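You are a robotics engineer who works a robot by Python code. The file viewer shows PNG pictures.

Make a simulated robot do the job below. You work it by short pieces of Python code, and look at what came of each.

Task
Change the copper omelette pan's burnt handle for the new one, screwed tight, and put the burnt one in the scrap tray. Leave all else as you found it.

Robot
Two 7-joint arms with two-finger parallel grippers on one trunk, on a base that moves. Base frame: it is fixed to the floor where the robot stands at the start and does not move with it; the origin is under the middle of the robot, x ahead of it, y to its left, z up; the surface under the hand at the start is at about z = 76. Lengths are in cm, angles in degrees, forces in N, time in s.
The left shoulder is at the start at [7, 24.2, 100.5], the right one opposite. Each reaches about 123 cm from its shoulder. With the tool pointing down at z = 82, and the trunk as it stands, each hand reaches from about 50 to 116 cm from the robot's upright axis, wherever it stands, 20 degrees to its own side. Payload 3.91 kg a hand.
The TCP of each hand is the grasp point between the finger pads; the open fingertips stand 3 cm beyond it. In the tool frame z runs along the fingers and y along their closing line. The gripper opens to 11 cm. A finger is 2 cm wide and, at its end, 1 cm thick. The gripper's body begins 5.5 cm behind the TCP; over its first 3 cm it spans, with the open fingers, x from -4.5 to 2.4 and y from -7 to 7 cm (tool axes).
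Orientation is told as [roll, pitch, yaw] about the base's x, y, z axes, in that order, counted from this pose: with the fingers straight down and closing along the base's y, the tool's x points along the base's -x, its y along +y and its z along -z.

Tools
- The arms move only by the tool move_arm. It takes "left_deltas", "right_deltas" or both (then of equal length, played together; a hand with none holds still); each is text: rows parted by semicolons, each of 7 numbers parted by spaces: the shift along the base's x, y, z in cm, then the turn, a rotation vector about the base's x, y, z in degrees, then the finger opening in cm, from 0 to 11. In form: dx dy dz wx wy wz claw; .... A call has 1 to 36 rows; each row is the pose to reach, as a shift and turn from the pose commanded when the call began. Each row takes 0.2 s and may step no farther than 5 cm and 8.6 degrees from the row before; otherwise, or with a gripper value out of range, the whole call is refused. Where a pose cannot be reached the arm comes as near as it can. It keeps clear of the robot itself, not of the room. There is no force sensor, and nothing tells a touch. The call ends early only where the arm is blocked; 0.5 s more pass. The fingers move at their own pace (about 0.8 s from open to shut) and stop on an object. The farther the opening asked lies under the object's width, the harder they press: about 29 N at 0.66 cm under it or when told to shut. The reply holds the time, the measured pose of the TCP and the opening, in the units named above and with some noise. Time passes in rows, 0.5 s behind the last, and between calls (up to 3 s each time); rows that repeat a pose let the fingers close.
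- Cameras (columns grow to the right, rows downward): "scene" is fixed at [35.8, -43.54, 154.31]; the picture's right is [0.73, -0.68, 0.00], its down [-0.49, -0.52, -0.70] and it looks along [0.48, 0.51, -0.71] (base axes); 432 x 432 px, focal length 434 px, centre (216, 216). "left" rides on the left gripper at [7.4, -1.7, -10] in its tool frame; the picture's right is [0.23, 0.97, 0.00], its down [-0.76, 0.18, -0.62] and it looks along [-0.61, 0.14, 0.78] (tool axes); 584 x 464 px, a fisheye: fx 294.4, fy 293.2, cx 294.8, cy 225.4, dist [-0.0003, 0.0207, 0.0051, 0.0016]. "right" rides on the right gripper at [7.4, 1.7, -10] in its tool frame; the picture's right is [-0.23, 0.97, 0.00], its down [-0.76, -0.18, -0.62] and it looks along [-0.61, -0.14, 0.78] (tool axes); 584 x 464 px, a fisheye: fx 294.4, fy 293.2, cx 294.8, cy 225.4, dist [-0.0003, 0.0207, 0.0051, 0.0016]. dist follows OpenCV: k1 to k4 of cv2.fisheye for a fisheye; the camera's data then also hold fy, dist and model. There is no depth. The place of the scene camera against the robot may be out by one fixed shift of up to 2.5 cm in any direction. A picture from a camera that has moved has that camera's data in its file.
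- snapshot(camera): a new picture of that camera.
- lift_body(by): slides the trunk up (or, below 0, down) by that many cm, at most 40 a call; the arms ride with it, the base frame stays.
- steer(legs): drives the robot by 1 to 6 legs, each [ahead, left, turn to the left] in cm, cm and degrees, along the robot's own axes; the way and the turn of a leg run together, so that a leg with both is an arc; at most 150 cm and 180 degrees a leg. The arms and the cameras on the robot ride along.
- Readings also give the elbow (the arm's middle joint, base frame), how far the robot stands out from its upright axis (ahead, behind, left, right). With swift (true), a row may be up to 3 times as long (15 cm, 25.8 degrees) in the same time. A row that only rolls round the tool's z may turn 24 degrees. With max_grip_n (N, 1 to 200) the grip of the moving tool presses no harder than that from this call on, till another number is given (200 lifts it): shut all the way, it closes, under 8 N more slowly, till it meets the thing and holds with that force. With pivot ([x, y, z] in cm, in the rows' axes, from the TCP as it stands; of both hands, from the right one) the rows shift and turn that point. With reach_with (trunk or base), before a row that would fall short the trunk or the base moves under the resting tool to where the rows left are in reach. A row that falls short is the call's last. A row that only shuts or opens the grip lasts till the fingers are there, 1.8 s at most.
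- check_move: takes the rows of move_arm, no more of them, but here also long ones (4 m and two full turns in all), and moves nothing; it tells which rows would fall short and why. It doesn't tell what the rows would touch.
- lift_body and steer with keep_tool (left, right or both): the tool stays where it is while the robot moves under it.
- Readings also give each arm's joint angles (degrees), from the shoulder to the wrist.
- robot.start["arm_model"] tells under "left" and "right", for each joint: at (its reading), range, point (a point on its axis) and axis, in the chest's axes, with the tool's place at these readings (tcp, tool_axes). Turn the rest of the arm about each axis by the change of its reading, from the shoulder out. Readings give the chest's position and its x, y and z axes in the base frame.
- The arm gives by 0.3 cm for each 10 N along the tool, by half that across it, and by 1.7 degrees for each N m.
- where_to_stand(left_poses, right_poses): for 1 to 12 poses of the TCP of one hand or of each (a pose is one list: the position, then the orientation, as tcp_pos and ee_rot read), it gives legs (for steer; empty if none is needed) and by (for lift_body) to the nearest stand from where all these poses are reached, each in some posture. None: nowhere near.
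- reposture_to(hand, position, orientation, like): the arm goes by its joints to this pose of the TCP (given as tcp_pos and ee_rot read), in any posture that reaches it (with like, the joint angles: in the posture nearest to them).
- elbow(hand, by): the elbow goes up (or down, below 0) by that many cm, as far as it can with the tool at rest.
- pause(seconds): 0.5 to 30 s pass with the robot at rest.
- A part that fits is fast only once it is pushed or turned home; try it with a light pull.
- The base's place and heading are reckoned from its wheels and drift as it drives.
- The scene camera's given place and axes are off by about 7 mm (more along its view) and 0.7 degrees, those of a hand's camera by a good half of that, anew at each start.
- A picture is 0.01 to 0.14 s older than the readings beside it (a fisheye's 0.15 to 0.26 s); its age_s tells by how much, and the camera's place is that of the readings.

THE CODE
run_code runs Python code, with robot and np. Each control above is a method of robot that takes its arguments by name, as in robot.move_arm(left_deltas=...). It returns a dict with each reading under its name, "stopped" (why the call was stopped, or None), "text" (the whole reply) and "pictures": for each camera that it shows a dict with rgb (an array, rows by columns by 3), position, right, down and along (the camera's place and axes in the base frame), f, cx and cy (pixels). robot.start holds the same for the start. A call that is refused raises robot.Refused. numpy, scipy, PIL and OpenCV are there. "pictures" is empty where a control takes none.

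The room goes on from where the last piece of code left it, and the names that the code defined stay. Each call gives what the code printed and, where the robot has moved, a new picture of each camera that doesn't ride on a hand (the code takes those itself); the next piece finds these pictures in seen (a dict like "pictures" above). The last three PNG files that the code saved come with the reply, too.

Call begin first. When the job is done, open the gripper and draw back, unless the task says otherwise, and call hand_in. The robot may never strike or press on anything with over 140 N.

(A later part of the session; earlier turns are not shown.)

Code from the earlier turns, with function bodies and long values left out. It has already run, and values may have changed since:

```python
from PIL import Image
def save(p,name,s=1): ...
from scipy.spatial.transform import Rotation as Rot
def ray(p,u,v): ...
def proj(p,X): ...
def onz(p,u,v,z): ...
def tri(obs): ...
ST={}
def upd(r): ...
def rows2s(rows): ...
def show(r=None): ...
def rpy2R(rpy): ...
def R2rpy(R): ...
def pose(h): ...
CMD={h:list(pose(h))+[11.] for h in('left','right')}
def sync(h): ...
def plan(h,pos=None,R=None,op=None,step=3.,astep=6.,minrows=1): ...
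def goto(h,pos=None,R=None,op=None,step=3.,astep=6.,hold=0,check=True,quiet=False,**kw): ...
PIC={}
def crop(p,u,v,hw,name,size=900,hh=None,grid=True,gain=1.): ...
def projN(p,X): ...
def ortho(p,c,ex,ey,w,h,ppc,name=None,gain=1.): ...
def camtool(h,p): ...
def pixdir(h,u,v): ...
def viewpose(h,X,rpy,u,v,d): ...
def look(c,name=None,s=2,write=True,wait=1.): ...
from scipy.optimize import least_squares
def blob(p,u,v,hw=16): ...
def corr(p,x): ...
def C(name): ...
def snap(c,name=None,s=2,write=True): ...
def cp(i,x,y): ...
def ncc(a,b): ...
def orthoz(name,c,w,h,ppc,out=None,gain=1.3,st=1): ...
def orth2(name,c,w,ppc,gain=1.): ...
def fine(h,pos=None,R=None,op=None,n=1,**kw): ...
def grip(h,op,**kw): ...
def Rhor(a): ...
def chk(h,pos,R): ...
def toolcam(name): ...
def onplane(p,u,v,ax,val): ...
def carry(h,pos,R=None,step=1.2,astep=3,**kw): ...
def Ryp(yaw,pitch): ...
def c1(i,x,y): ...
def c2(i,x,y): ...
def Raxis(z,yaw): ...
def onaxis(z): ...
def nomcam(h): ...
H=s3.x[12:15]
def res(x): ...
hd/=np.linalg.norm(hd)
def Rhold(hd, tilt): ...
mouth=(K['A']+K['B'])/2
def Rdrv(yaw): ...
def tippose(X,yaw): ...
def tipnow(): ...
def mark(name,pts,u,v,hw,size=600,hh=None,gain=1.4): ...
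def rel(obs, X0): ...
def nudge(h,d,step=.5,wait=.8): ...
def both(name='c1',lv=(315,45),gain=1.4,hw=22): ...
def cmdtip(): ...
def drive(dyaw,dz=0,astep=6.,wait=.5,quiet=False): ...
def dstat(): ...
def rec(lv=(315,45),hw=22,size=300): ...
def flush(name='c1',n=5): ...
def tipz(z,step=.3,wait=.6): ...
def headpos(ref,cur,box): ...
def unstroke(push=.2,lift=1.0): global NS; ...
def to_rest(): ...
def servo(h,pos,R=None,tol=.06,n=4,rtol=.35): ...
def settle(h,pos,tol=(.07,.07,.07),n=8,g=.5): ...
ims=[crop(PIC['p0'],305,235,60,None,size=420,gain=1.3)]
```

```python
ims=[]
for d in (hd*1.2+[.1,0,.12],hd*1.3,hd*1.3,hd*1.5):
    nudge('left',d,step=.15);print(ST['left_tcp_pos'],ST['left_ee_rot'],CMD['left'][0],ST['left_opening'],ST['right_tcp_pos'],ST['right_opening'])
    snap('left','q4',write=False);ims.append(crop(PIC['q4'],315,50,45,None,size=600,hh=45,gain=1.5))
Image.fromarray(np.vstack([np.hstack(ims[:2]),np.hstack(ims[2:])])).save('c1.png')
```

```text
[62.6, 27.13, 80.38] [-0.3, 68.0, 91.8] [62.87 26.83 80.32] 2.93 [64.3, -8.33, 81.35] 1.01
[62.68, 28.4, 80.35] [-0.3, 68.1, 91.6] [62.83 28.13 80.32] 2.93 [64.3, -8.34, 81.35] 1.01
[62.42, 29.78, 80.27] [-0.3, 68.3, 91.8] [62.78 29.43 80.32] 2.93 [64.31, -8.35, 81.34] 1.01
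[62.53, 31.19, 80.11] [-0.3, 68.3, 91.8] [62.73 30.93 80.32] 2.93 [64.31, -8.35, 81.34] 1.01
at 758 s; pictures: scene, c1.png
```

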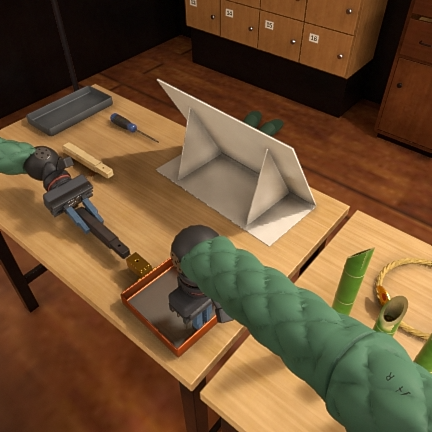

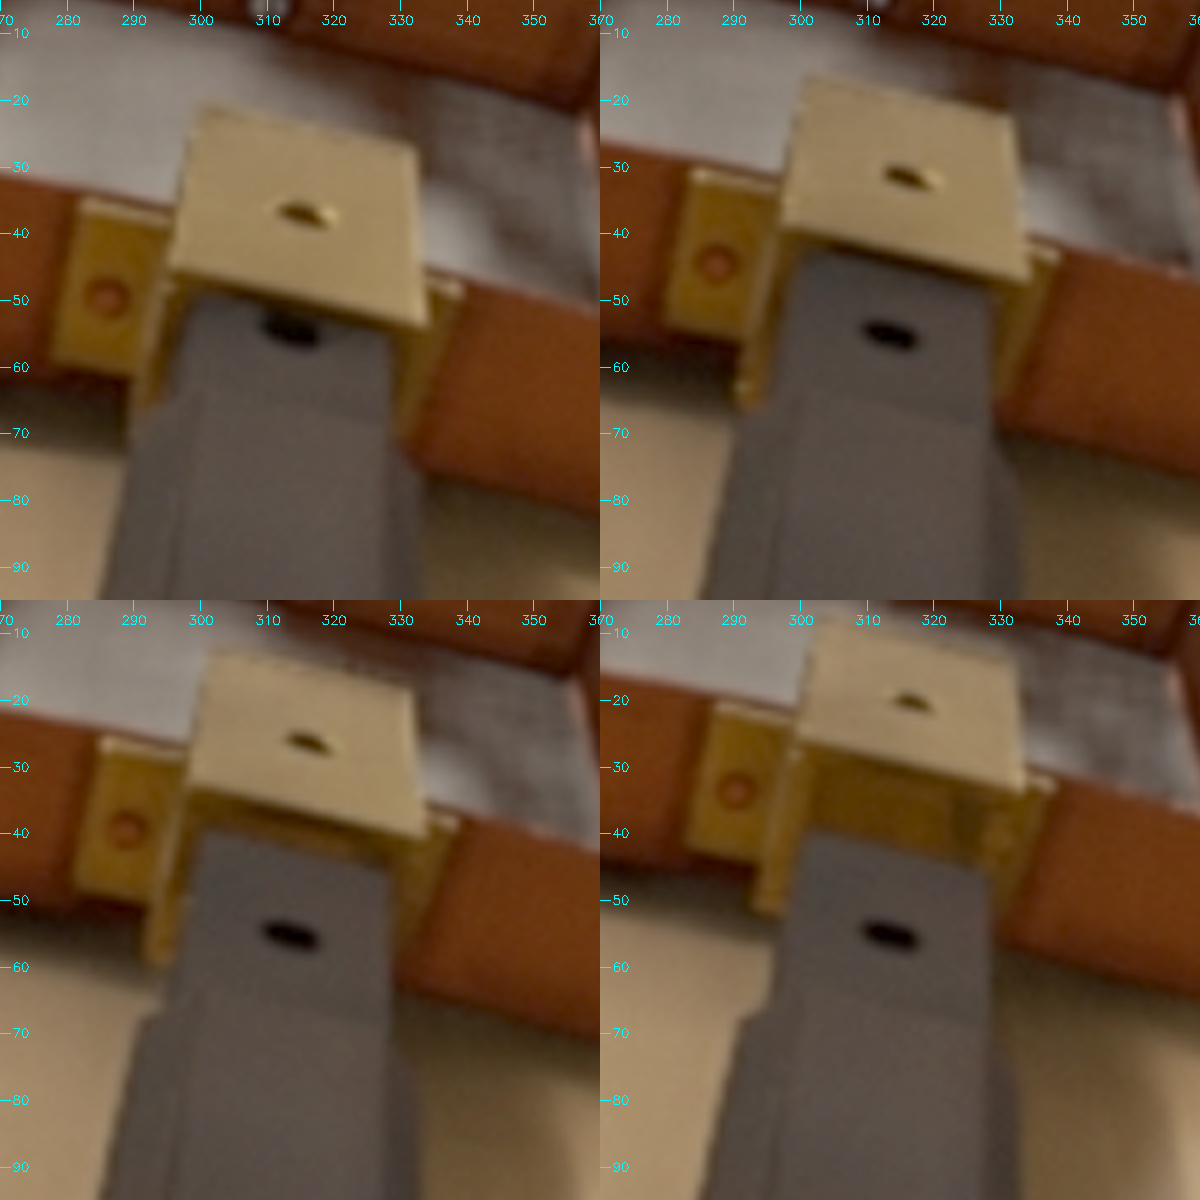

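```python
PIC['oldref']=PIC['q4'];OLDREF=pose('left')
carry('left',CMD['left'][0]+hd*2+[0,0,1],quiet=True)
carry('left',CMD['left'][0]+hd*2+[0,0,8],quiet=True)
carry('right',[64,-6.5,81.4],step=.4,quiet=True)
carry('right',[64,-5,86],step=.8,quiet=True)
Image.fromarray(np.hstack([orthoz(n,[90,79,79],20,36,28,gain=1.7,st=2) for n in('b2','d1')])).save('c1.png')
```

```text
at 764 s; pictures: scene, c1.png
```

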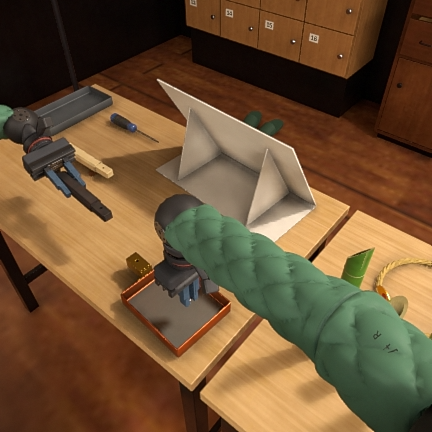

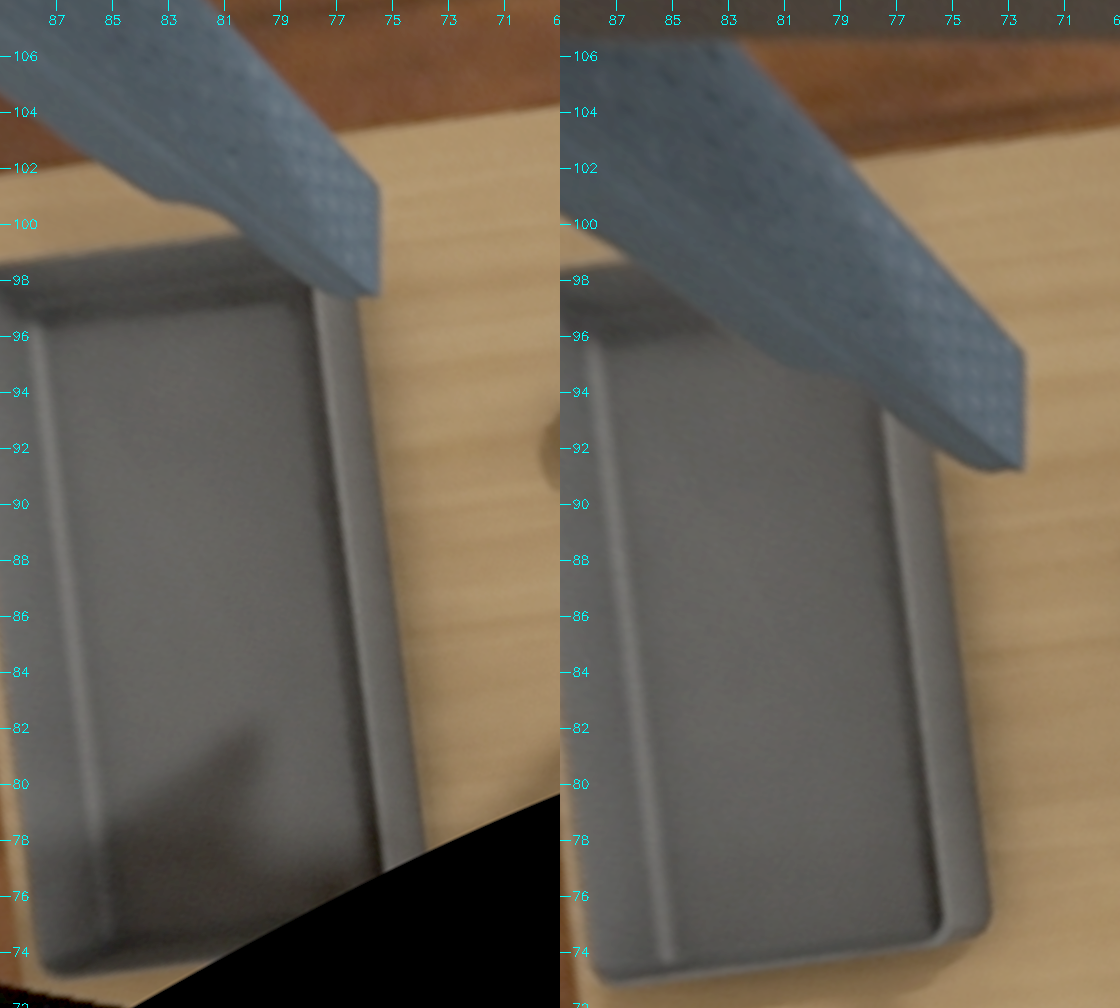

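```python
ta=np.array([np.cos(np.radians(6.5)),np.sin(np.radians(6.5)),0]);TC=np.array([86.3,82.7,0])
Tt=TC-5.6*ta
def hdir(az): return -np.array([np.cos(np.radians(az)),np.sin(np.radians(az)),0])
show()
carry('left',[63,46,93],Rhold(hdir(-70),68),step=1.5,quiet=True)
carry('left',[68,62,93],Rhold(hdir(-35),66),step=1.5)
carry('left',Tt+[0,0,90],Rhold(hdir(6.5),54),step=1.5)
look('left','t1',s=1.5);show()
```

```text
left [62.19, 35.3, 89.24] [-0.3, 68.3, 91.8] open 2.93 J [51.1, 78.6, -69.8, 112.3, 148.9, -51.4, 89.0] elb [18.6, 76.69, 109.86]
right [64.27, -4.98, 85.97] [0.1, 0.1, 92.1] open 1.01 J [95.8, 34.2, -111.0, 117.0, 85.8, -71.9, -9.3] elb [53.74, -51.7, 121.31]
t 763.8 stopped None chest [0.96, 0.36, 117.7] base [0.04, 0.25, -0.1]
left at [67.87 62.37 92.95] [0.0, 66.3, 144.8] err [-0.13  0.37 -0.05] [-0.17 -0.25 -0.2 ] open 2.93 J [54.3, 95.0, -75.2, 106.5, 165.2, -20.8, 92.6]
CHECK: left hand would fall short: row 13, 14, 15, 16 (row 13: joint 3, 7 at its end (1 is at the shoulder); short by 1.3 cm and 3.0 degrees; another posture of the arm reaches the last pose; with reach_with the robot looks for a place from which the rows are in reach)
Traceback (most recent call last):
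  File "code71", line 8, in <module>
    carry('left',Tt+[0,0,90],Rhold(hdir(6.5),54),step=1.5)
    ~~~~~^^^^^^^^^^^^^^^^^^^^^^^^^^^^^^^^^^^^^^^^^^^^^^^^^
  File "code31", line 4, in carry
    assert r is not None and not r['stopped'],'move failed'
           ^^^^^^^^^^^^^^^^^^^^^^^^^^^^^^^^^^
AssertionError: move failed
at 769 s; pictures: scene
```

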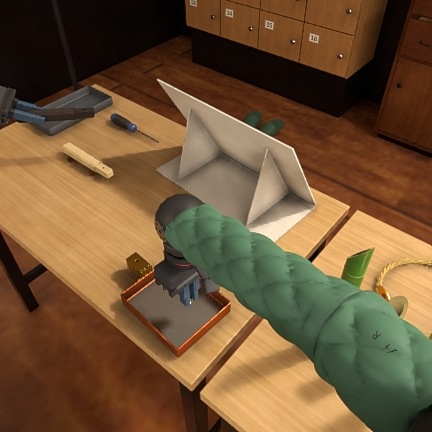

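```python
carry('left',[66,64,103],Rhold(hdir(-33),66),step=1.5)
J=np.array(ST['left_joint angles']);like=J.copy();like[4]-=180;like[5]*=-1;like[6]-=180
tgt=[70,70,103];Rt=Rhold(hdir(-15),62)
r=upd(robot.reposture_to(hand='left',position=tgt,orientation=[float(x) for x in R2rpy(Rt)],like=[float(x) for x in like]));print(r['text'])
upd(robot.pause(seconds=1));sync('left');show()
```

```text
left at [ 65.8   64.37 103.12] [-0.8, 66.0, 146.3] err [-0.2   0.37  0.12] [ 0.27 -0.18  0.03] open 2.93 J [54.3, 101.3, -67.1, 109.9, 153.8, -23.9, 110.0]
Traceback (most recent call last):
  File "code72", line 5, in <module>
    r=upd(robot.reposture_to(hand='left',position=tgt,orientation=[float(x) for x in R2rpy(Rt)],like=[float(x) for x in like]));print(r['text'])
          ~~~~~~~~~~~~~~~~~~^^^^^^^^^^^^^^^^^^^^^^^^^^^^^^^^^^^^^^^^^^^^^^^^^^^^^^^^^^^^^^^^^^^^^^^^^^^^^^^^^^^^^^^^^^^^^^^^^^
Refused: it found no way there; nothing moved
at 771 s; pictures: scene
```

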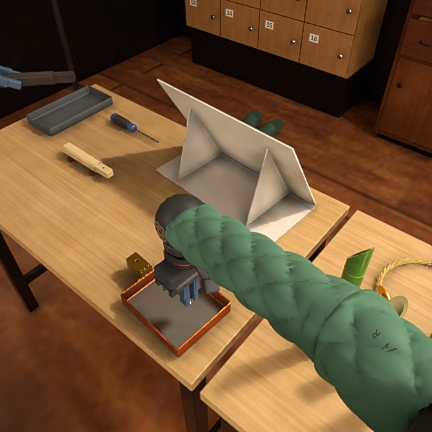

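```python
AM=robot.start['arm_model']
def fk(h,J,full=False):
    m=AM[h];Rm=np.eye(3);t=np.zeros(3);pts=[]
    for i in range(7):
        a=np.array(m['axis'][i]);p=np.array(m['point'][i]);pts.append(Rm@p+t)
        Ri=Rot.from_rotvec(a/np.linalg.norm(a)*(J[i]-m['at'][i]),degrees=True).as_matrix()
        t=Rm@(p-Ri@p)+t;Rm=Rm@Ri
    cp_=np.array(ST['chest position']);CA=np.array(ST['chest axes']).T
    pos=cp_+CA@(Rm@np.array(m['tcp'])+t);R=CA@Rm@np.array(m['tool_axes']).T
    return (pos,R,[cp_+CA@q for q in pts]) if full else (pos,R)
print(fk('left',ST['left_joint angles']),pose('left'))
def ik(h,pos,R,J0,w=.01):
    rg=np.array(AM[h]['range']);J0=np.clip(J0,rg[:,0]+1,rg[:,1]-1)
    def f(J):
        p,Rm=fk(h,J);return np.r_[p-pos,Rot.from_matrix(Rm@R.T).as_rotvec(degrees=True)*.5,w*(J-J0)]
    s=least_squares(f,J0,bounds=(rg[:,0],rg[:,1]));return s.x,np.linalg.norm(s.fun[:6])
for az,tl in((6.5,54),(6.5,45),(-12,54),(-12,45)):
  for J0 in ([54,95,-75,106,100,-30,150],[54,95,-75,106,-80,30,-30],[20,70,-20,90,60,-40,170],[80,80,-110,90,160,-20,100],[20,70,-20,90,60,-40,-170]):
    J,e=ik('left',Tt+[0,0,81],Rhold(hdir(az),tl),np.array(J0,float));print(az,tl,J.round(),round(e,2),fk('left',J,True)[2][3])
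```

```text
(array([ 64.88,  64.38, 103.77]), array([[ 0.33, -0.54,  0.77],
       [-0.23, -0.84, -0.5 ],
       [ 0.92, -0.01, -0.4 ]])) (array([ 65.8 ,  64.37, 103.12]), array([[ 0.34, -0.54,  0.77],
       [-0.23, -0.84, -0.5 ],
       [ 0.91, -0.01, -0.41]]))
6.5 54 [ 109.   73. -147.   79.  164.    3.  124.] 0.85 [ 24.79  75.71 120.43]
6.5 54 [  48.   78.  -67.   79. -112.   18.   21.] 0.08 [ 18.44  76.86 108.98]
6.5 54 [ 12.  51.   6.  79.  55. -47. 172.] 0.03 [17.63 67.04 85.73]
6.5 54 [ 109.   73. -147.   79.  164.    3.  124.] 0.85 [ 24.78  75.71 120.43]
6.5 54 [  17.   69.  -21.   79.   64.  -30. -172.] 0.01 [16.19 74.63 98.96]
6.5 45 [ 110.   71. -147.   75.  117.  -11.  172.] 1.65 [ 26.11  75.17 121.32]
6.5 45 [  56.   78.  -73.   78. -103.   28.   13.] 0.04 [ 19.95  76.66 109.96]
6.5 45 [ 16.  51.   6.  78.  52. -58. 172.] 0.03 [20.08 66.53 85.99]
6.5 45 [ 110.   71. -147.   75.  117.  -11.  172.] 1.65 [ 26.12  75.16 121.32]
6.5 45 [  28.   72.  -34.   78.   70.  -37. -172.] 0.06 [ 18.22  75.39 102.47]
-12 54 [ 46.  77. -64.  73. 124. -24. 133.] 0.03 [ 19.06  76.58 108.19]
-12 54 [ 46.  77. -64.  73. -56.  24. -47.] 0.03 [ 19.05  76.58 108.19]
-12 54 [ 15.  61.  -6.  73.  88. -44. 144.] 0.02 [17.55 71.54 92.75]
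-12 54 [  86.   77. -115.   72.  156.  -18.  112.] 0.01 [ 21.99  76.61 115.01]
-12 54 [ 69.  78. -94.  72. -38.  20. -58.] 0.18 [ 20.61  76.77 112.16]
-12 45 [ 55.  77. -71.  72. 111. -32. 146.] 0.02 [ 20.54  76.41 109.34]
-12 45 [ 55.  77. -71.  72. -69.  32. -34.] 0.02 [ 20.54  76.41 109.34]
-12 45 [ 21.  63. -14.  72.  84. -50. 150.] 0.02 [19.07 72.56 95.55]
-12 45 [  98.   75. -129.   72.  141.  -22.  131.] 0.04 [ 24.17  75.99 117.69]
-12 45 [ 111.   73. -146.   81.   88.   -9. -172.] 5.94 [ 24.18  75.89 120.92]
at 771 s; pictures: none, as the robot has not moved
```

```python
for az in (0,-4,-8):
    Tt=TC+5.6*hdir(az)
    print(az,ik('left',Tt+[0,0,88],Rhold(hdir(az),54),np.array(ST['left_joint angles']))[0].round(),ik('left',Tt+[0,0,79.5],Rhold(hdir(az),45),np.array(ST['left_joint angles']))[0].round())
    chk('left',Tt+[0,0,88],Rhold(hdir(az),54))
az=-6;Tt=TC+5.6*hdir(az)
carry('left',Tt+[0,0,88],Rhold(hdir(az),54),step=1.5)
look('left','t1',s=1.5);show()
```

```text
0 [ 67.  82. -84.  79.  97. -20. 172.] [ 63.  77. -84.  74.  96. -24. 172.]
[80.7 82.7 88. ] every row is in reach
-4 [ 63.  81. -78.  78. 107. -21. 159.] [ 63.  77. -84.  72. 105. -25. 160.]
[80.71 83.09 88.  ] every row is in reach
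-8 [ 63.  81. -78.  76. 118. -24. 146.] [ 63.  76. -84.  70. 114. -27. 149.]
[80.75 83.48 88.  ] every row is in reach
left at [80.71 83.75 88.12] [-0.4, 54.1, 173.5] err [-0.02  0.46  0.12] [ 0.22 -0.12 -0.18] open 2.93 J [55.4, 82.1, -69.4, 78.1, 110.8, -23.1, 152.5]
left [80.69, 83.75, 88.14] [-0.4, 54.1, 173.5] open 2.93 J [55.4, 82.2, -69.4, 78.1, 110.8, -23.1, 152.5] elb [16.87, 77.43, 112.41]
right [64.28, -4.97, 85.97] [0.1, 0.1, 92.1] open 1.01 J [96.1, 34.3, -111.2, 117.0, 86.0, -71.6, -9.4] elb [53.83, -51.81, 121.47]
t 776.5 stopped None chest [0.98, 0.53, 117.63] base [0.04, 0.25, -0.1]
at 777 s; pictures: scene, t1.png
```

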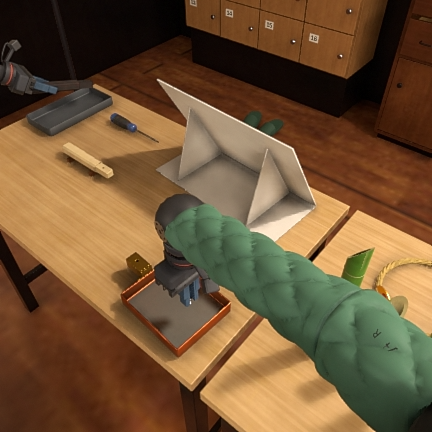

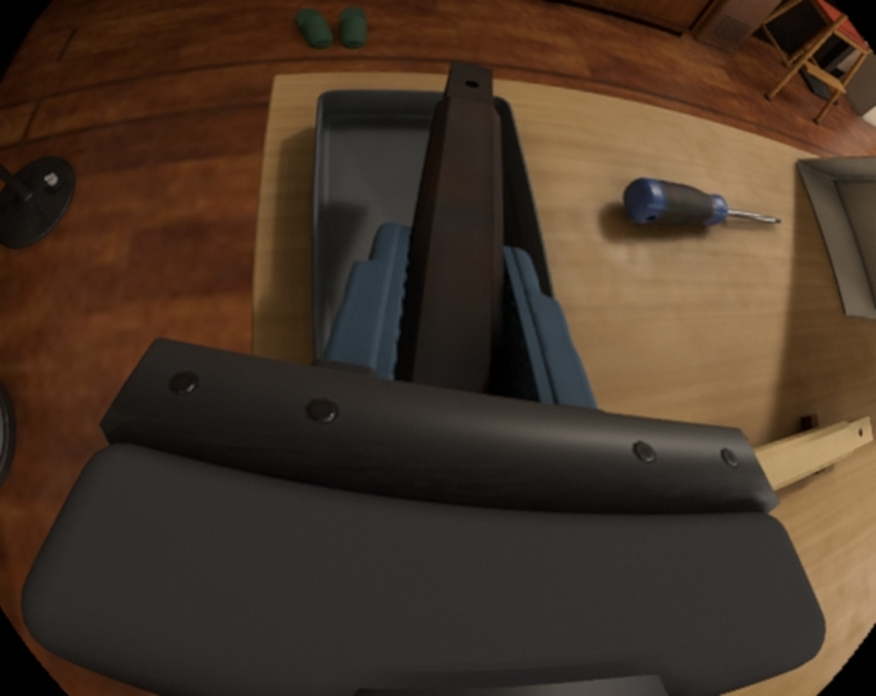

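```python
print(tri([(C('t1'),319/1.5,94/1.5),(C('b2'),988/2,421/2),(C('d1'),963/2,486/2)]))
print(onz(C('t1'),319/1.5,93/1.5,78.8),onz(C('t1'),508/1.5,99/1.5,78.8))
carry('left',Tt+[-.3,0,83],step=.8,quiet=True)
carry('left',Tt+[-.3,0,81.7],step=.3)
look('left','t2',s=1.5)
```

```text
(array([97.94, 90.66, 79.02]), [0.04, 0.06, 0.1])
[98.32 90.72 78.8 ] [99.94 77.99 78.8 ]
left at [80.17 83.68 81.58] [-0.4, 54.1, 173.5] err [-0.26  0.39 -0.12] [ 0.22 -0.12 -0.18] open 2.93 J [49.5, 79.9, -68.3, 75.7, 117.1, -18.7, 145.1]
at 781 s; pictures: scene, t2.png
```

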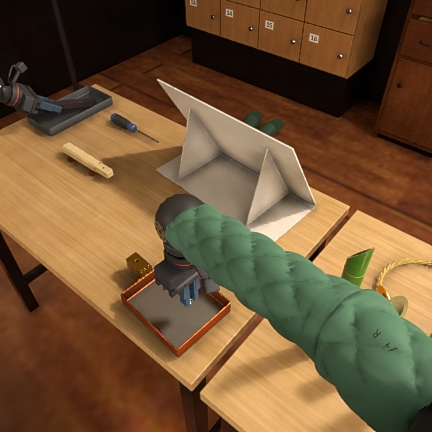

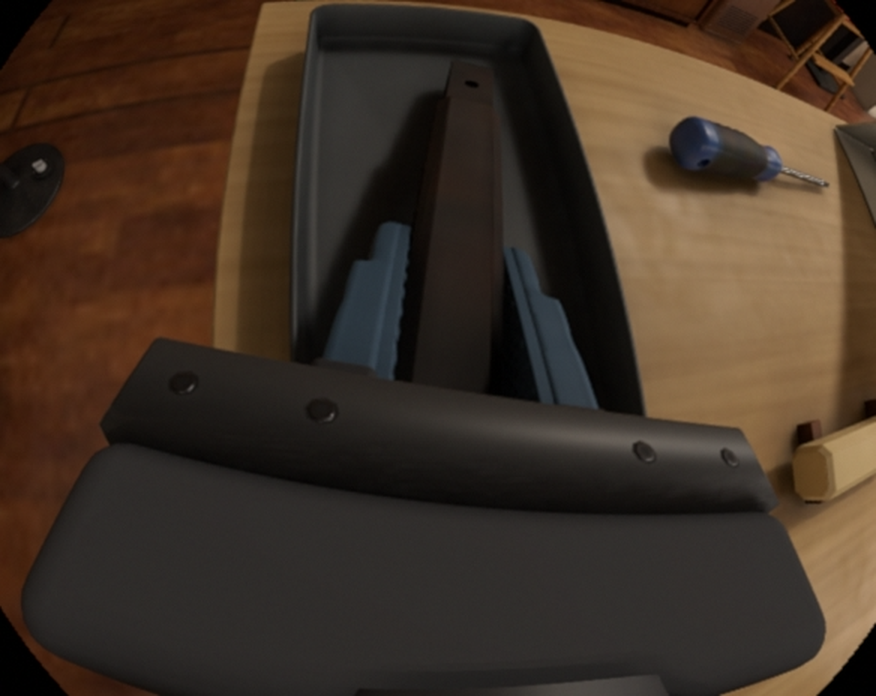

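```python
carry('left',Tt+[.4,0,81.6],step=.3,quiet=True)
grip('left',0,max_grip_n=4);print(ST['right_opening'])
goto('left',Tt+[.4,0,79.7],Rhold(hdir(az),46),step=.2,astep=1)
look('left','t3',write=False)
grip('left',3.25);upd(robot.pause(seconds=1));grip('left',4.5,max_grip_n=200);print(ST['right_opening'])
goto('left',Tt+[-1,0,90],step=1.2,quiet=True)
look('left','t4',write=False)
Image.fromarray(np.hstack([crop(PIC[n],300,140,150,None,size=600,hh=140,gain=1.8) for n in('t3','t4')])).save('c1.png')
```

```text
left grip 3.03 [81.07, 83.6, 81.48] [-0.2, 54.0, 173.5] None
1.01
left at [80.91 83.54 79.67] [-0.2, 46.1, 174.0] err [-0.22  0.25 -0.03] [ 0.13 -0.11  0.14] open 3.03 J [54.0, 77.6, -71.9, 72.9, 106.2, -26.7, 155.2]
left grip 3.29 [80.87, 83.55, 79.65] [0.1, 45.9, 173.8] None
left grip 4.52 [80.91, 83.58, 79.69] [0.2, 45.9, 174.0] None
1.01
at 794 s; pictures: scene, c1.png
```

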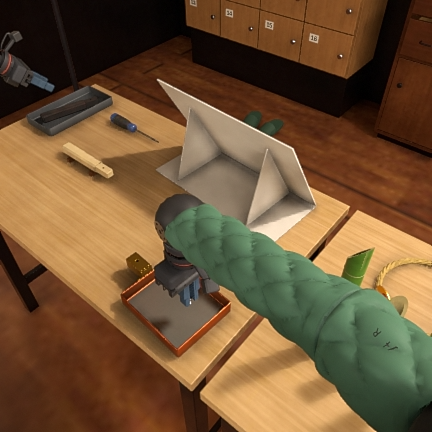

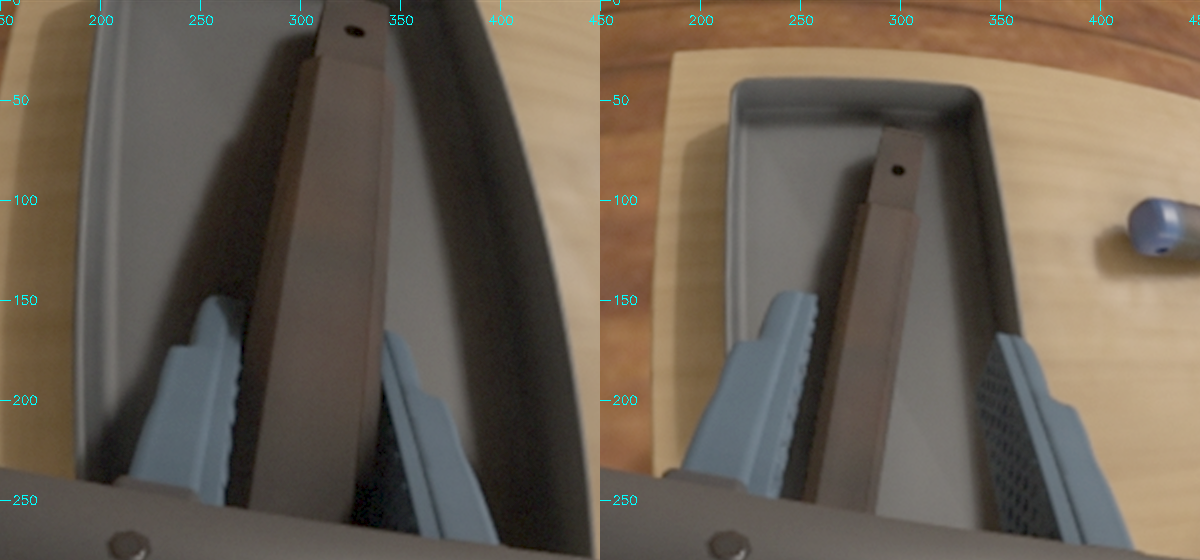

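```python
hn=np.array([-np.sin(np.radians(7)),np.cos(np.radians(7)),0])
Tn=H+12.9*hn;Tn[2]=79.15;Rn=Rhold(hn,66);print(Tn)
goto('left',[72,70,95],Rhold(hdir(-35),55),op=5.5,quiet=True)
goto('left',[72,60,92],Rhold(hn,60))
J,e=ik('left',Tn,Rn,np.array(ST['left_joint angles']));print(J,e,fk('left',J,True)[2][3:6])
sync('left')
fine('left',Tn+[0,0,5],Rn,step=1.5)
look('left','n1',write=False);show()
pp=[(H,(255,0,0))]+[(H+hn*t+[0,0,.3],(0,255,0)) for t in(3,7,11,15)]
Image.fromarray(mark('n1',pp,300,140,140,size=900,gain=1.2)).save('c1.png')
```

```text
[74.71 59.14 79.15]
left at [71.75 60.24 91.98] [-0.3, 60.1, 96.6] err [-0.25  0.24 -0.02] [-0.08 -0.16 -0.14] open 5.5 J [55.5, 78.2, -65.3, 83.8, 145.8, -74.9, 86.4]
[ 48.6   68.12 -66.22  70.63 150.09 -75.45  75.4 ] 0.005997366686577992 [array([ 25.52,  73.45, 103.68]), array([40.49, 76.87, 97.93]), array([72.59, 76.36, 86.89])]
left at [74.59 59.22 84.1 ] [0.6, 66.1, 97.2] err [-0.12  0.08 -0.05] [-0.13  0.23 -0.35] open 5.5 J [51.3, 71.5, -66.2, 75.2, 150.6, -75.5, 78.7]
left [74.58, 59.23, 84.09] [0.6, 66.1, 97.2] open 5.5 J [51.3, 71.5, -66.2, 75.2, 150.6, -75.5, 78.7] elb [23.93, 74.4, 106.67]
right [64.28, -4.97, 85.97] [0.1, 0.1, 92.1] open 1.01 J [95.7, 34.1, -111.5, 116.9, 85.5, -71.4, -9.2] elb [53.63, -51.94, 121.47]
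t 803.5 stopped None chest [1.07, 0.46, 118.19] base [0.04, 0.25, -0.1]
at 803 s; pictures: scene, c1.png
```

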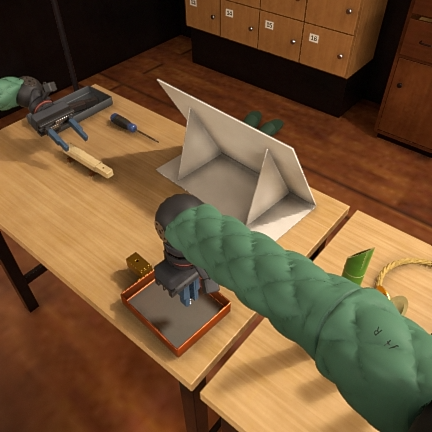

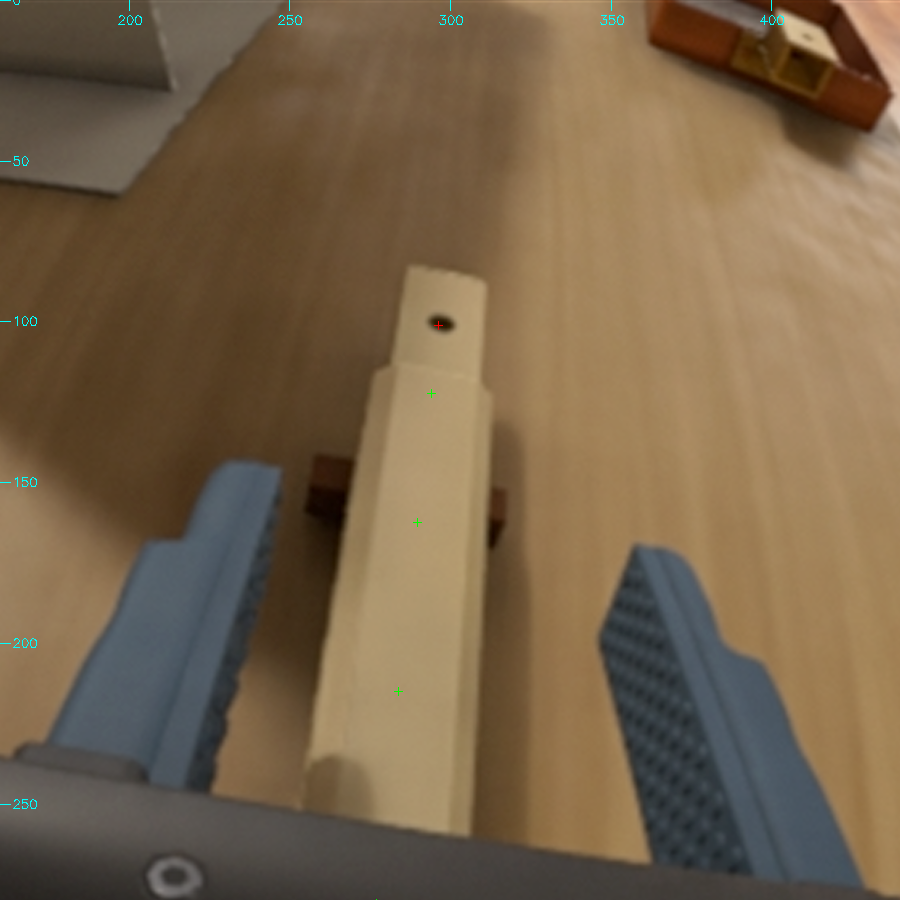

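```python
goto('left',Tn+[0,0,1.5],step=.7)
goto('left',Tn+[0,0,.6],step=.3)
goto('left',Tn,step=.3);upd(robot.pause(seconds=.7))
print(pose('left')[0]-Tn)
assert abs(pose('left')[0][2]-Tn[2])<.3
snap('left','n2',write=False)
grip('left',0);NG=pose('left')
snap('left','n3',write=False)
carry('left',Tn+[0,0,4],step=.6)
look('left','n4',write=False)
Image.fromarray(np.hstack([crop(PIC[n],310,140,70,None,size=330,hh=130,gain=1.2) for n in('n2','n3','n4','oldref')])).save('c1.png')
```

```text
left at [74.83 59.25 80.49] [0.6, 66.1, 97.2] err [ 0.12  0.11 -0.16] [-0.13  0.23 -0.35] open 5.5 J [49.3, 69.7, -66.1, 72.7, 150.4, -75.5, 76.3]
left at [74.86 59.09 79.73] [0.6, 66.1, 97.2] err [ 0.15 -0.05 -0.02] [-0.13  0.23 -0.35] open 5.5 J [48.8, 69.3, -66.0, 72.3, 150.4, -75.3, 75.7]
left at [74.85 59.1  79.02] [0.6, 66.1, 97.2] err [ 0.14 -0.04 -0.13] [-0.13  0.23 -0.35] open 5.5 J [48.5, 68.9, -66.0, 71.7, 150.3, -75.4, 75.3]
[ 0.16 -0.04 -0.13]
left grip 2.93 [74.83, 59.14, 79.03] [0.3, 65.8, 96.9] None
left at [74.8  59.08 83.1 ] [-0.2, 66.3, 96.5] err [ 0.09 -0.06 -0.05] [-0.29 -0.12 -0.32] open 2.93 J [50.9, 71.0, -66.4, 74.7, 150.8, -75.2, 77.7]
at 812 s; pictures: scene, c1.png
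```

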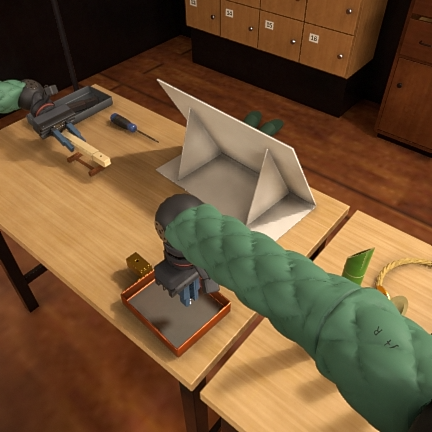

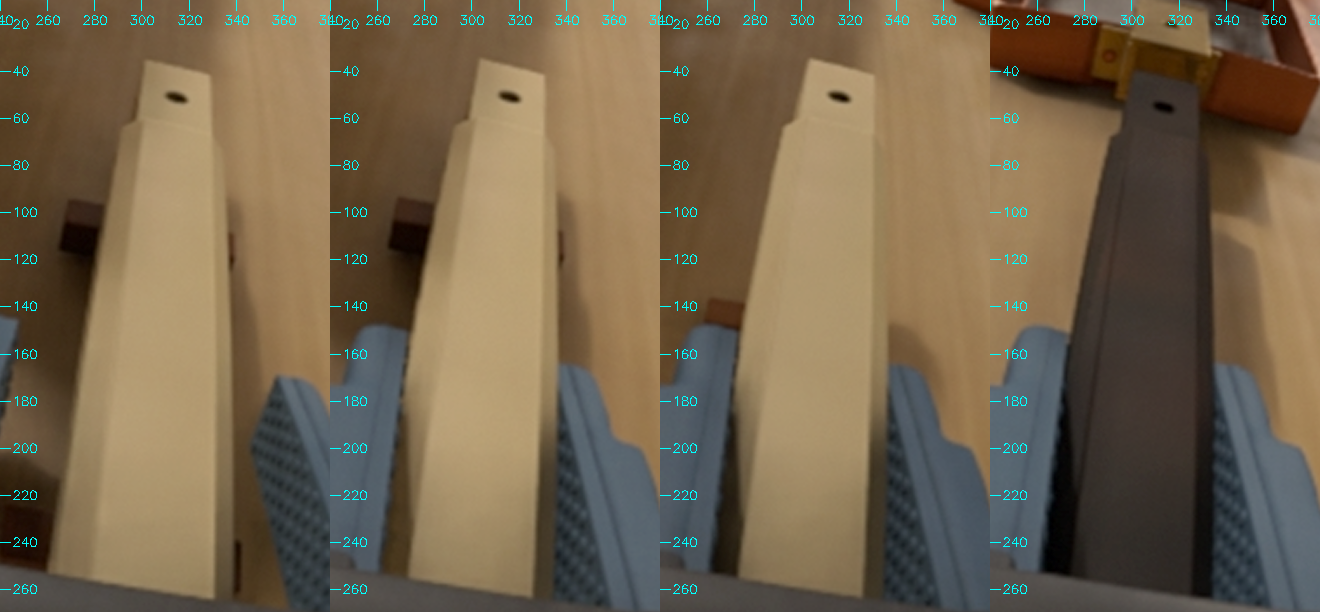

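```python
tg,Rg_=NG
# handle frame in the left tool frame: hole point, axis (toward butt), up
hole_t=onz(C('n3'),*blob(PIC['n3'],316,51,10)[0],79.44);print(hole_t,H)
HT=Rg_.T@(hole_t-tg);AT=Rg_.T@hn;print(HT,AT)
RH0=np.array([np.cross(hn,[0,0,1]),hn,[0,0,1]]).T   # handle frame in world at the pick
RHT=Rg_.T@RH0
def lpose(holeW,azd,pitch=0):
    Rw=Rot.from_euler('z',azd,degrees=True).as_matrix()@Rot.from_euler('x',pitch,degrees=True).as_matrix()
    R=Rw@RHT.T;return np.array(holeW)-R@HT,R
carry('left',*lpose([68,32,85],5),step=1.5,quiet=True)
carry('left',*lpose([63.0,19.5,80.75],2),step=1,quiet=True)
upd(robot.pause(seconds=.7));sync('left')
carry('right',[63.5,2,90],quiet=True)
X=np.array([63.2,14.5,81])
for i,(rpy,u,v,d) in enumerate([([0,0,60],295,80,21),([0,0,0],295,95,20),(Ryp(0,-25),295,105,21)]):
    t=viewpose('right',X,rpy,u,v,d);print(t)
    carry('right',t,rpy,astep=4,quiet=True);look('right','W%d'%i,write=False)
snap('left','W3',write=False)
Image.fromarray(np.vstack([np.hstack([crop(C('W%d'%i),*proj(C('W%d'%i),X),80,None,size=640,hh=65,gain=1.2) for i in ii]) for ii in((0,1),(2,3))])).save('c1.png')
for i in range(4): print(proj(C('W%d'%i),X))
```

```text
[76.25 46.34 79.44] [76.28 46.33 79.44]
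[ 5.65  0.07 11.58] [-0.41  0.01 -0.91]
[65.89 17.3  91.56]
[66.17 13.75 90.37]
[60.79 13.96 91.09]
[291.89  76.34]
[287.95  90.36]
[290.93 101.27]
[317.7   18.73]
at 832 s; pictures: scene, c1.png
```

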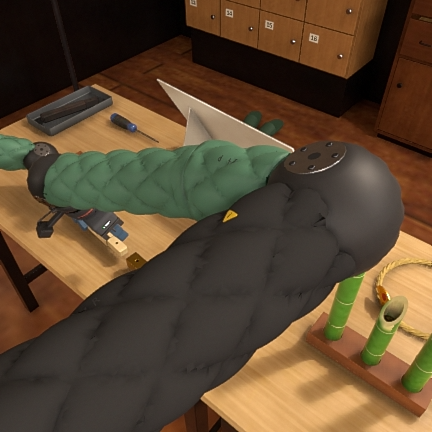

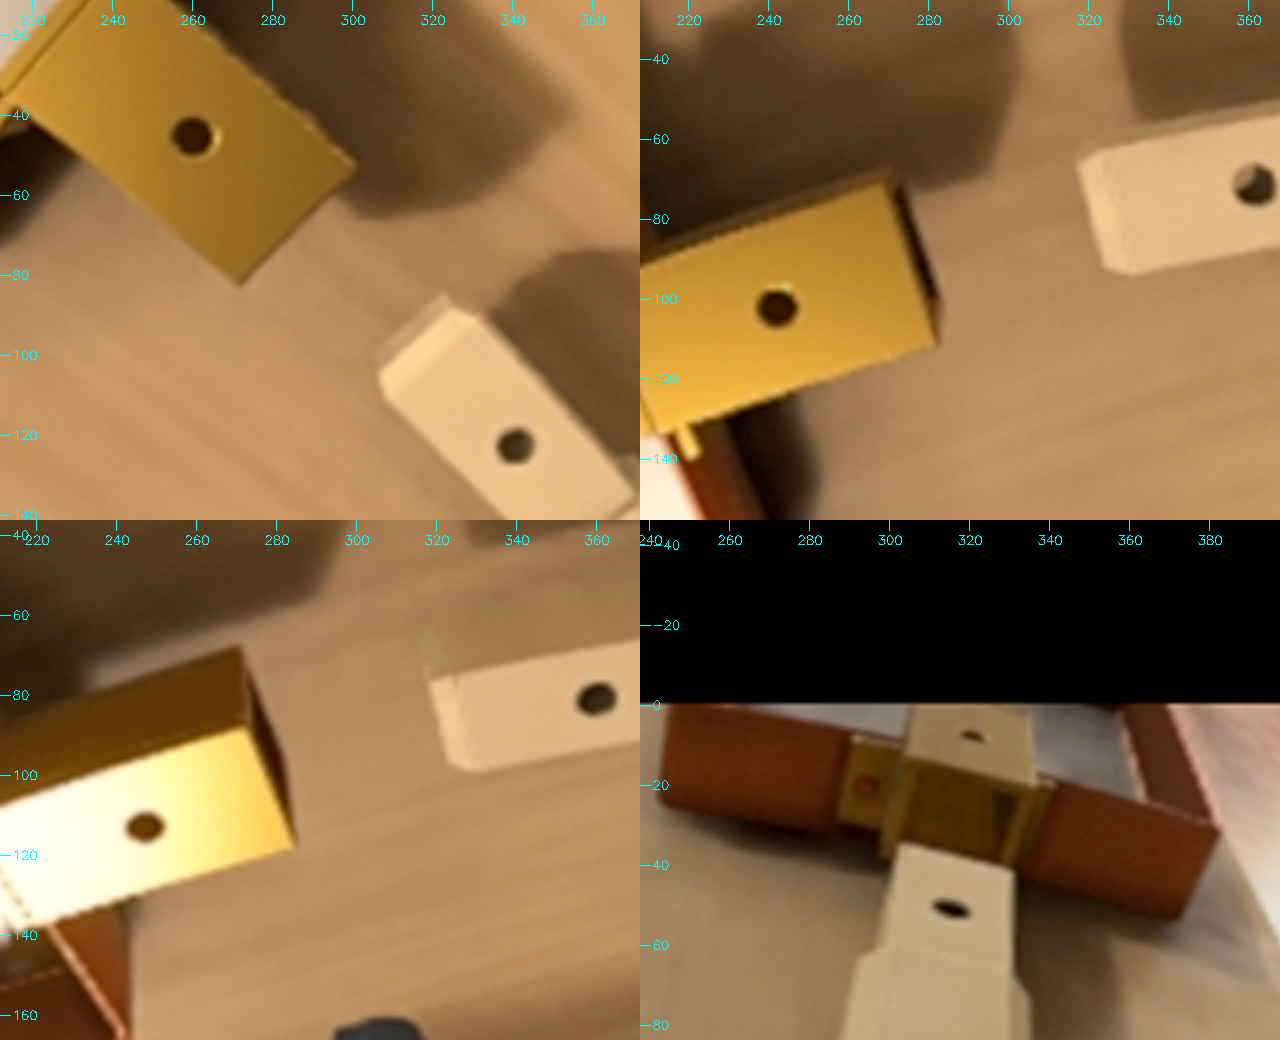

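```python
offs={0:(0,0),1:(640,0),2:(0,520),3:(640,520)}
def cw(i,x,y): return (C('W%d'%i),*(proj(C('W%d'%i),X)+(np.array([x,y])-offs[i]-[320,260])/4))
Q={}
for n,o in dict(shole=[(0,193,136),(1,777,307),(2,145,827)],A=[(0,357,166),(1,886,180),(2,247,724)],B=[(0,241,287),(1,940,343),(2,297,845)],
   thole=[(0,515,446),(1,1254,186),(2,596,699)],t1=[(0,481,316),(1,1105,149),(2,458,676)],t2=[(0,385,398),(1,1132,274),(2,475,772)]).items():
    Q[n],e=tri([cw(*a) for a in o]);print(n,Q[n],e)
print('left cam', tri([cw(3,973,737),cw(1,777,307),cw(2,145,827)]),tri([cw(3,951,908),cw(1,1254,186),cw(2,596,699)]))
tl,Rl_=pose('left');print('model hole',tl+Rl_@HT,Rl_@RHT)
Image.fromarray(np.vstack([orthoz('W1',[63.2,15,81],22,7,55),orthoz('W1',[63.2,15,80.75],22,7,55)])).save('c1.png')
```

```text
shole [63.15 11.51 81.15] [0.04, 0.01, 0.05]
A [61.64 13.71 81.1 ] [0.02, 0.02, 0.04]
B [64.43 13.86 81.14] [0.06, 0.01, 0.06]
thole [63.02 19.35 80.56] [0.06, 0.03, 0.04]
t1 [61.94 17.1  80.68] [0.04, 0.05, 0.02]
t2 [64.14 17.12 80.54] [0.04, 0.01, 0.03]
left cam (array([63.13, 11.48, 81.05]), [0.11, 0.05, 0.07]) (array([63.03, 19.35, 80.43]), [0.08, 0.03, 0.05])
model hole [63.26 19.61 80.61] [[ 1.   -0.04 -0.  ]
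 [ 0.04  1.    0.  ]
 [ 0.   -0.    1.  ]]
at 832 s; pictures: c1.png
```

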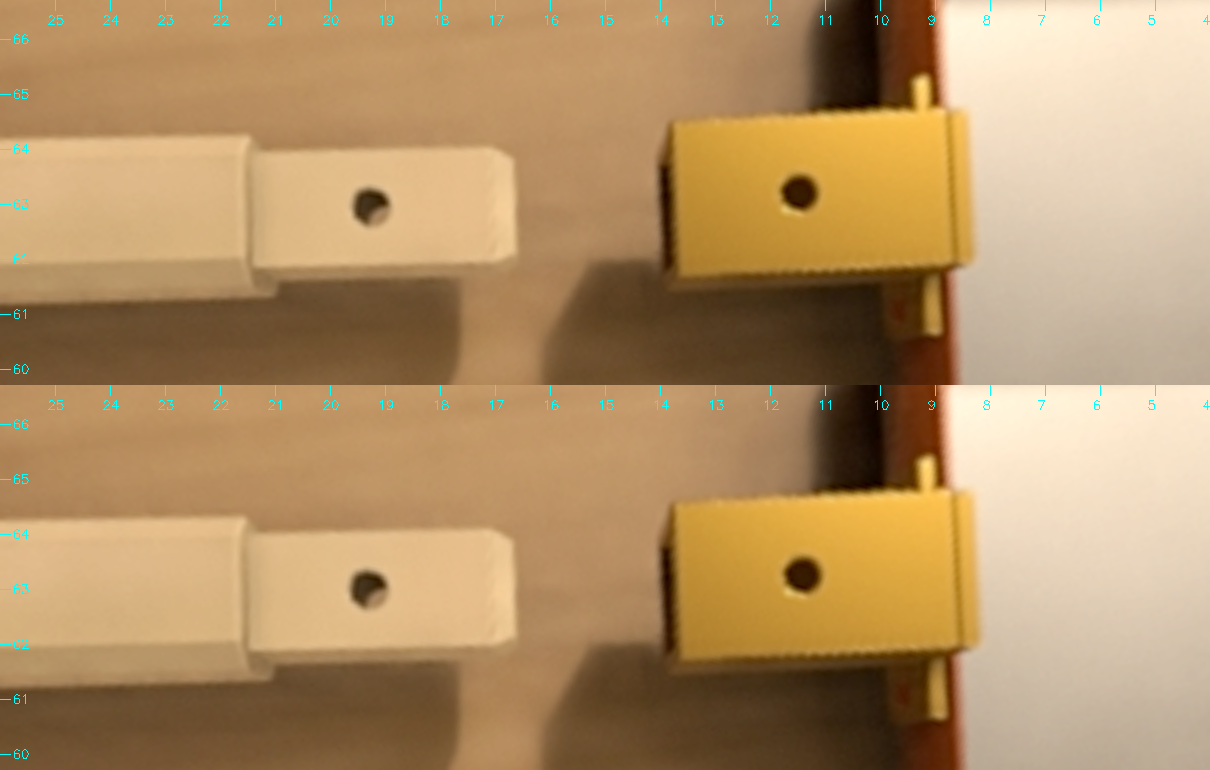

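```python
tl,Rl_=pose('left')
# re-anchor the handle model to what the right camera saw
HT=Rl_.T@(np.array([63.02,19.35,80.57])-tl)
RHT=Rl_.T@Rot.from_euler('z',1.3,degrees=True).as_matrix()
SH=np.array([63.15,11.51,81.13]);sa=2.4;sd=np.array([-np.sin(np.radians(sa)),np.cos(np.radians(sa)),0])
def holenow():
    t,R=pose('left');return t+R@HT
def target(s,dx=0,dz=0): return lpose(SH+sd*s+[dx,0,-.32+dz],sa)
def hstat():
    t,R=pose('left');e=holenow()-SH;w=Rot.from_matrix(R@RHT).as_rotvec(degrees=True)
    print('hole along %.2f lat %.2f z %.2f'%(e@sd,e@np.cross(sd,[0,0,1]),e[2]+.32),'rot',w,'cmd along %.2f'%((CMD['left'][0]+CMD['left'][1]@HT-SH)@sd),'op',ST['left_opening'],ST['right_opening'],ST['right_tcp_pos'])
goto('left',*target(6.2),step=.4,astep=.5,quiet=True);upd(robot.pause(seconds=.7));hstat()
goto('left',*target(5.4),step=.3,quiet=True);upd(robot.pause(seconds=.7));hstat()
def wview(name='c1'):
    snap('right','W2',write=False);snap('left','W3',write=False)
    Xm=SH+sd*2.3
    pp=[(holenow(),(255,0,0)),(SH,(0,255,0))]
    Image.fromarray(np.hstack([mark('W2',pp,*proj(C('W2'),Xm),55,size=650,gain=1.),mark('W3',pp,315,40,40,size=650,gain=1.2)])).save(name+'.png')
wview()
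```

```text
hole along 6.11 lat -0.02 z 0.16 rot [0.2  0.13 2.03] cmd along 6.20 op 2.93 1.01 [61.08, 13.84, 91.17]
hole along 5.40 lat 0.05 z 0.13 rot [0.09 0.17 2.03] cmd along 5.40 op 2.93 1.01 [61.08, 13.84, 91.17]
at 835 s; pictures: scene, c1.png
```

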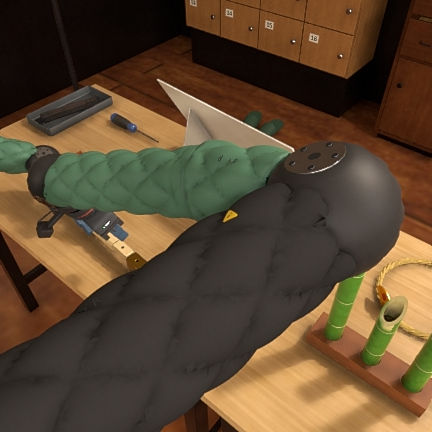

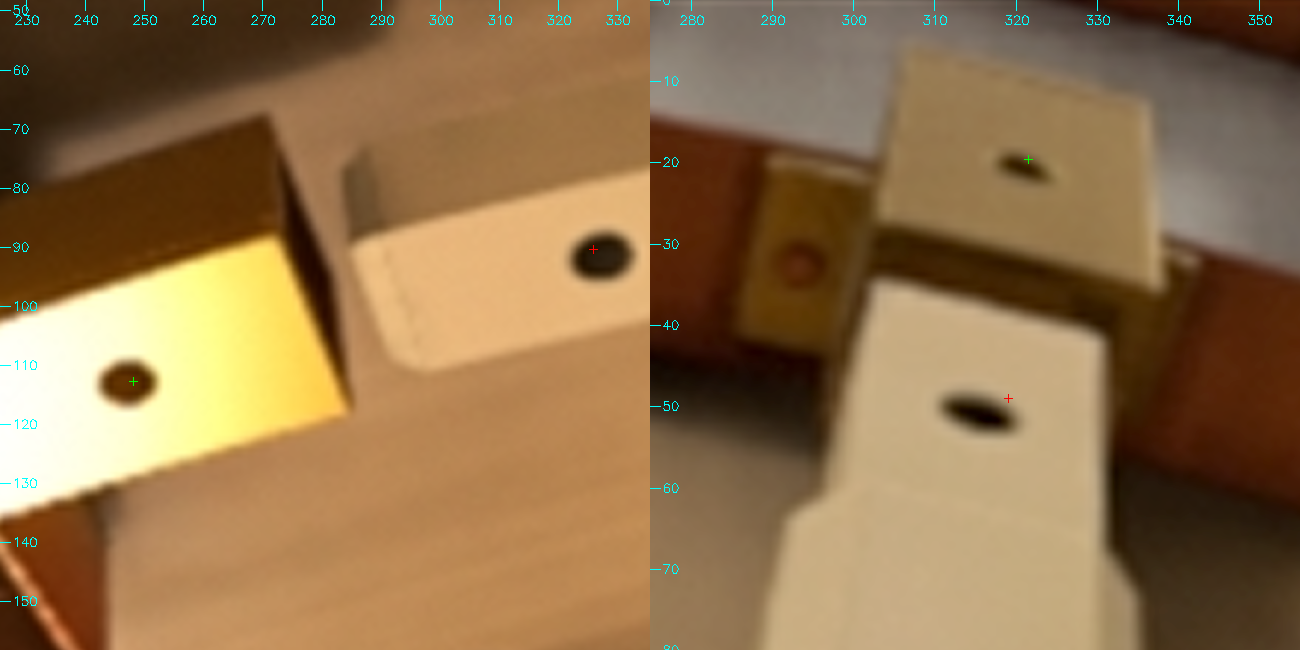

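```python
def relh(sR,tR,sL,tL):
    a,_=tri([(C('W2'),*sR),(C('W3'),*sL)]);b,_2=tri([(C('W2'),*tR),(C('W3'),*tL)]);e=b-a
    print('vis along %.2f lat %.2f z %.2f'%(e@sd,e@np.cross(sd,[0,0,1]),e[2]+.32),a,_,_2);return np.array([e@sd,e@np.cross(sd,[0,0,1]),e[2]+.32])
v=relh((247.3,113),(327.2,91.6),(320.8,20.6),(315.5,51))
nudge('left',np.array([-v[1],0,-v[2]]),step=.2);hstat()
nudge('left',-sd*.6,step=.15);hstat()
wview()
```

```text
vis along 5.55 lat 0.23 z 0.07 [63.2  11.44 81.02] [0.03, 0.03] [0.03, 0.03]
hole along 5.48 lat -0.07 z 0.02 rot [0.09 0.17 2.03] cmd along 5.41 op 2.93 1.01 [61.08, 13.84, 91.17]
hole along 4.71 lat -0.15 z -0.03 rot [0.09 0.17 2.03] cmd along 4.81 op 2.93 1.01 [61.08, 13.84, 91.17]
at 839 s; pictures: scene, c1.png
```

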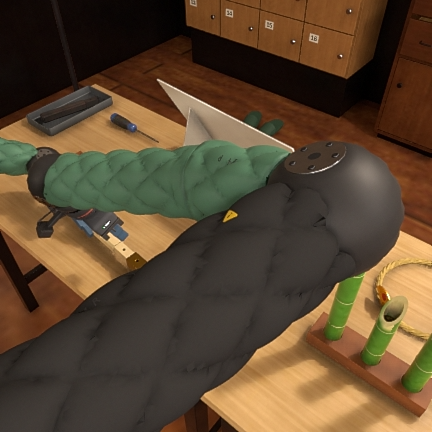

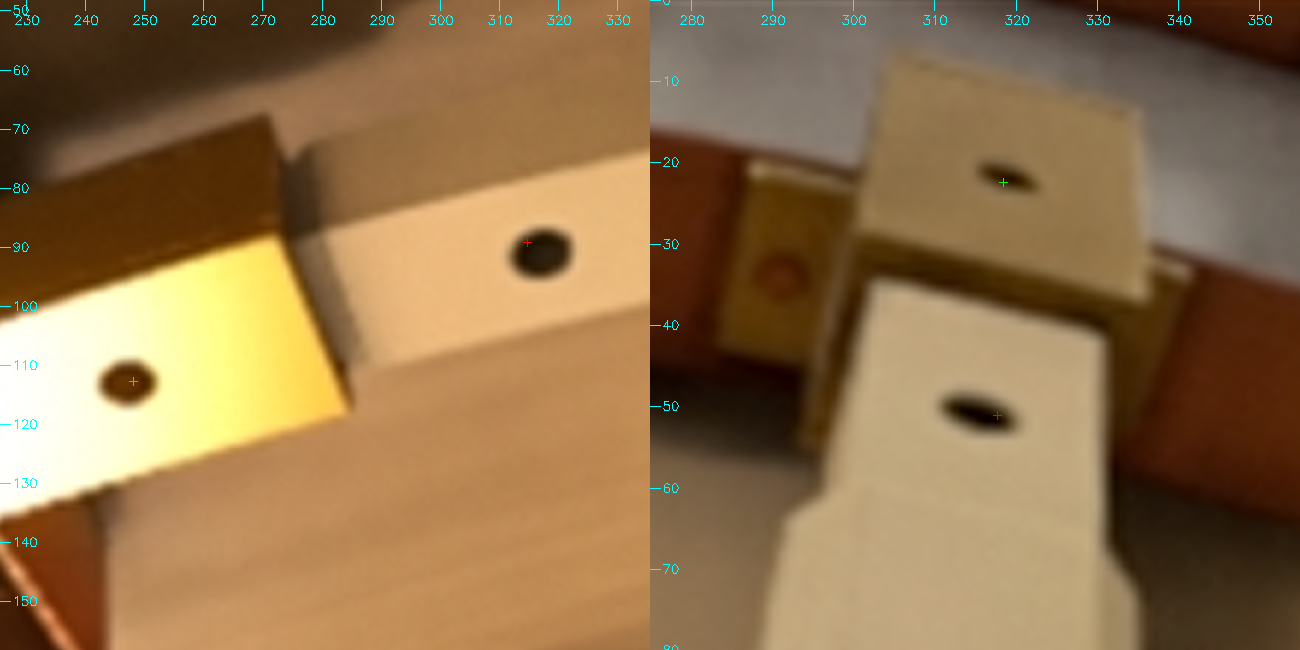

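```python
v=relh((247.3,113),(317,91),(318.8,21.8),(315.5,51))
nudge('left',-sd*.6,step=.12);hstat()
snap('right','x',write=False);print(blob(PIC['x'],247,113,12))
nudge('left',-sd*.6,step=.12);hstat()
wview();print(blob(PIC['W2'],247,113,12))
```

```text
vis along 4.87 lat 0.03 z -0.04 [63.13 11.46 81.16] [0.01, 0.01] [0.01, 0.01]
hole along 4.31 lat -0.22 z 0.08 rot [-0.2  -0.13  1.97] cmd along 4.21 op 2.93 1.01 [61.08, 13.84, 91.17]
(array([247.17, 112.95]), np.float64(4.1841419359420025))
hole along 3.61 lat -0.21 z 0.01 rot [-0.2  -0.09  1.88] cmd along 3.61 op 2.93 1.01 [61.08, 13.85, 91.17]
(array([247.17, 112.96]), np.float64(4.187112573118449))
at 843 s; pictures: scene, c1.png
```

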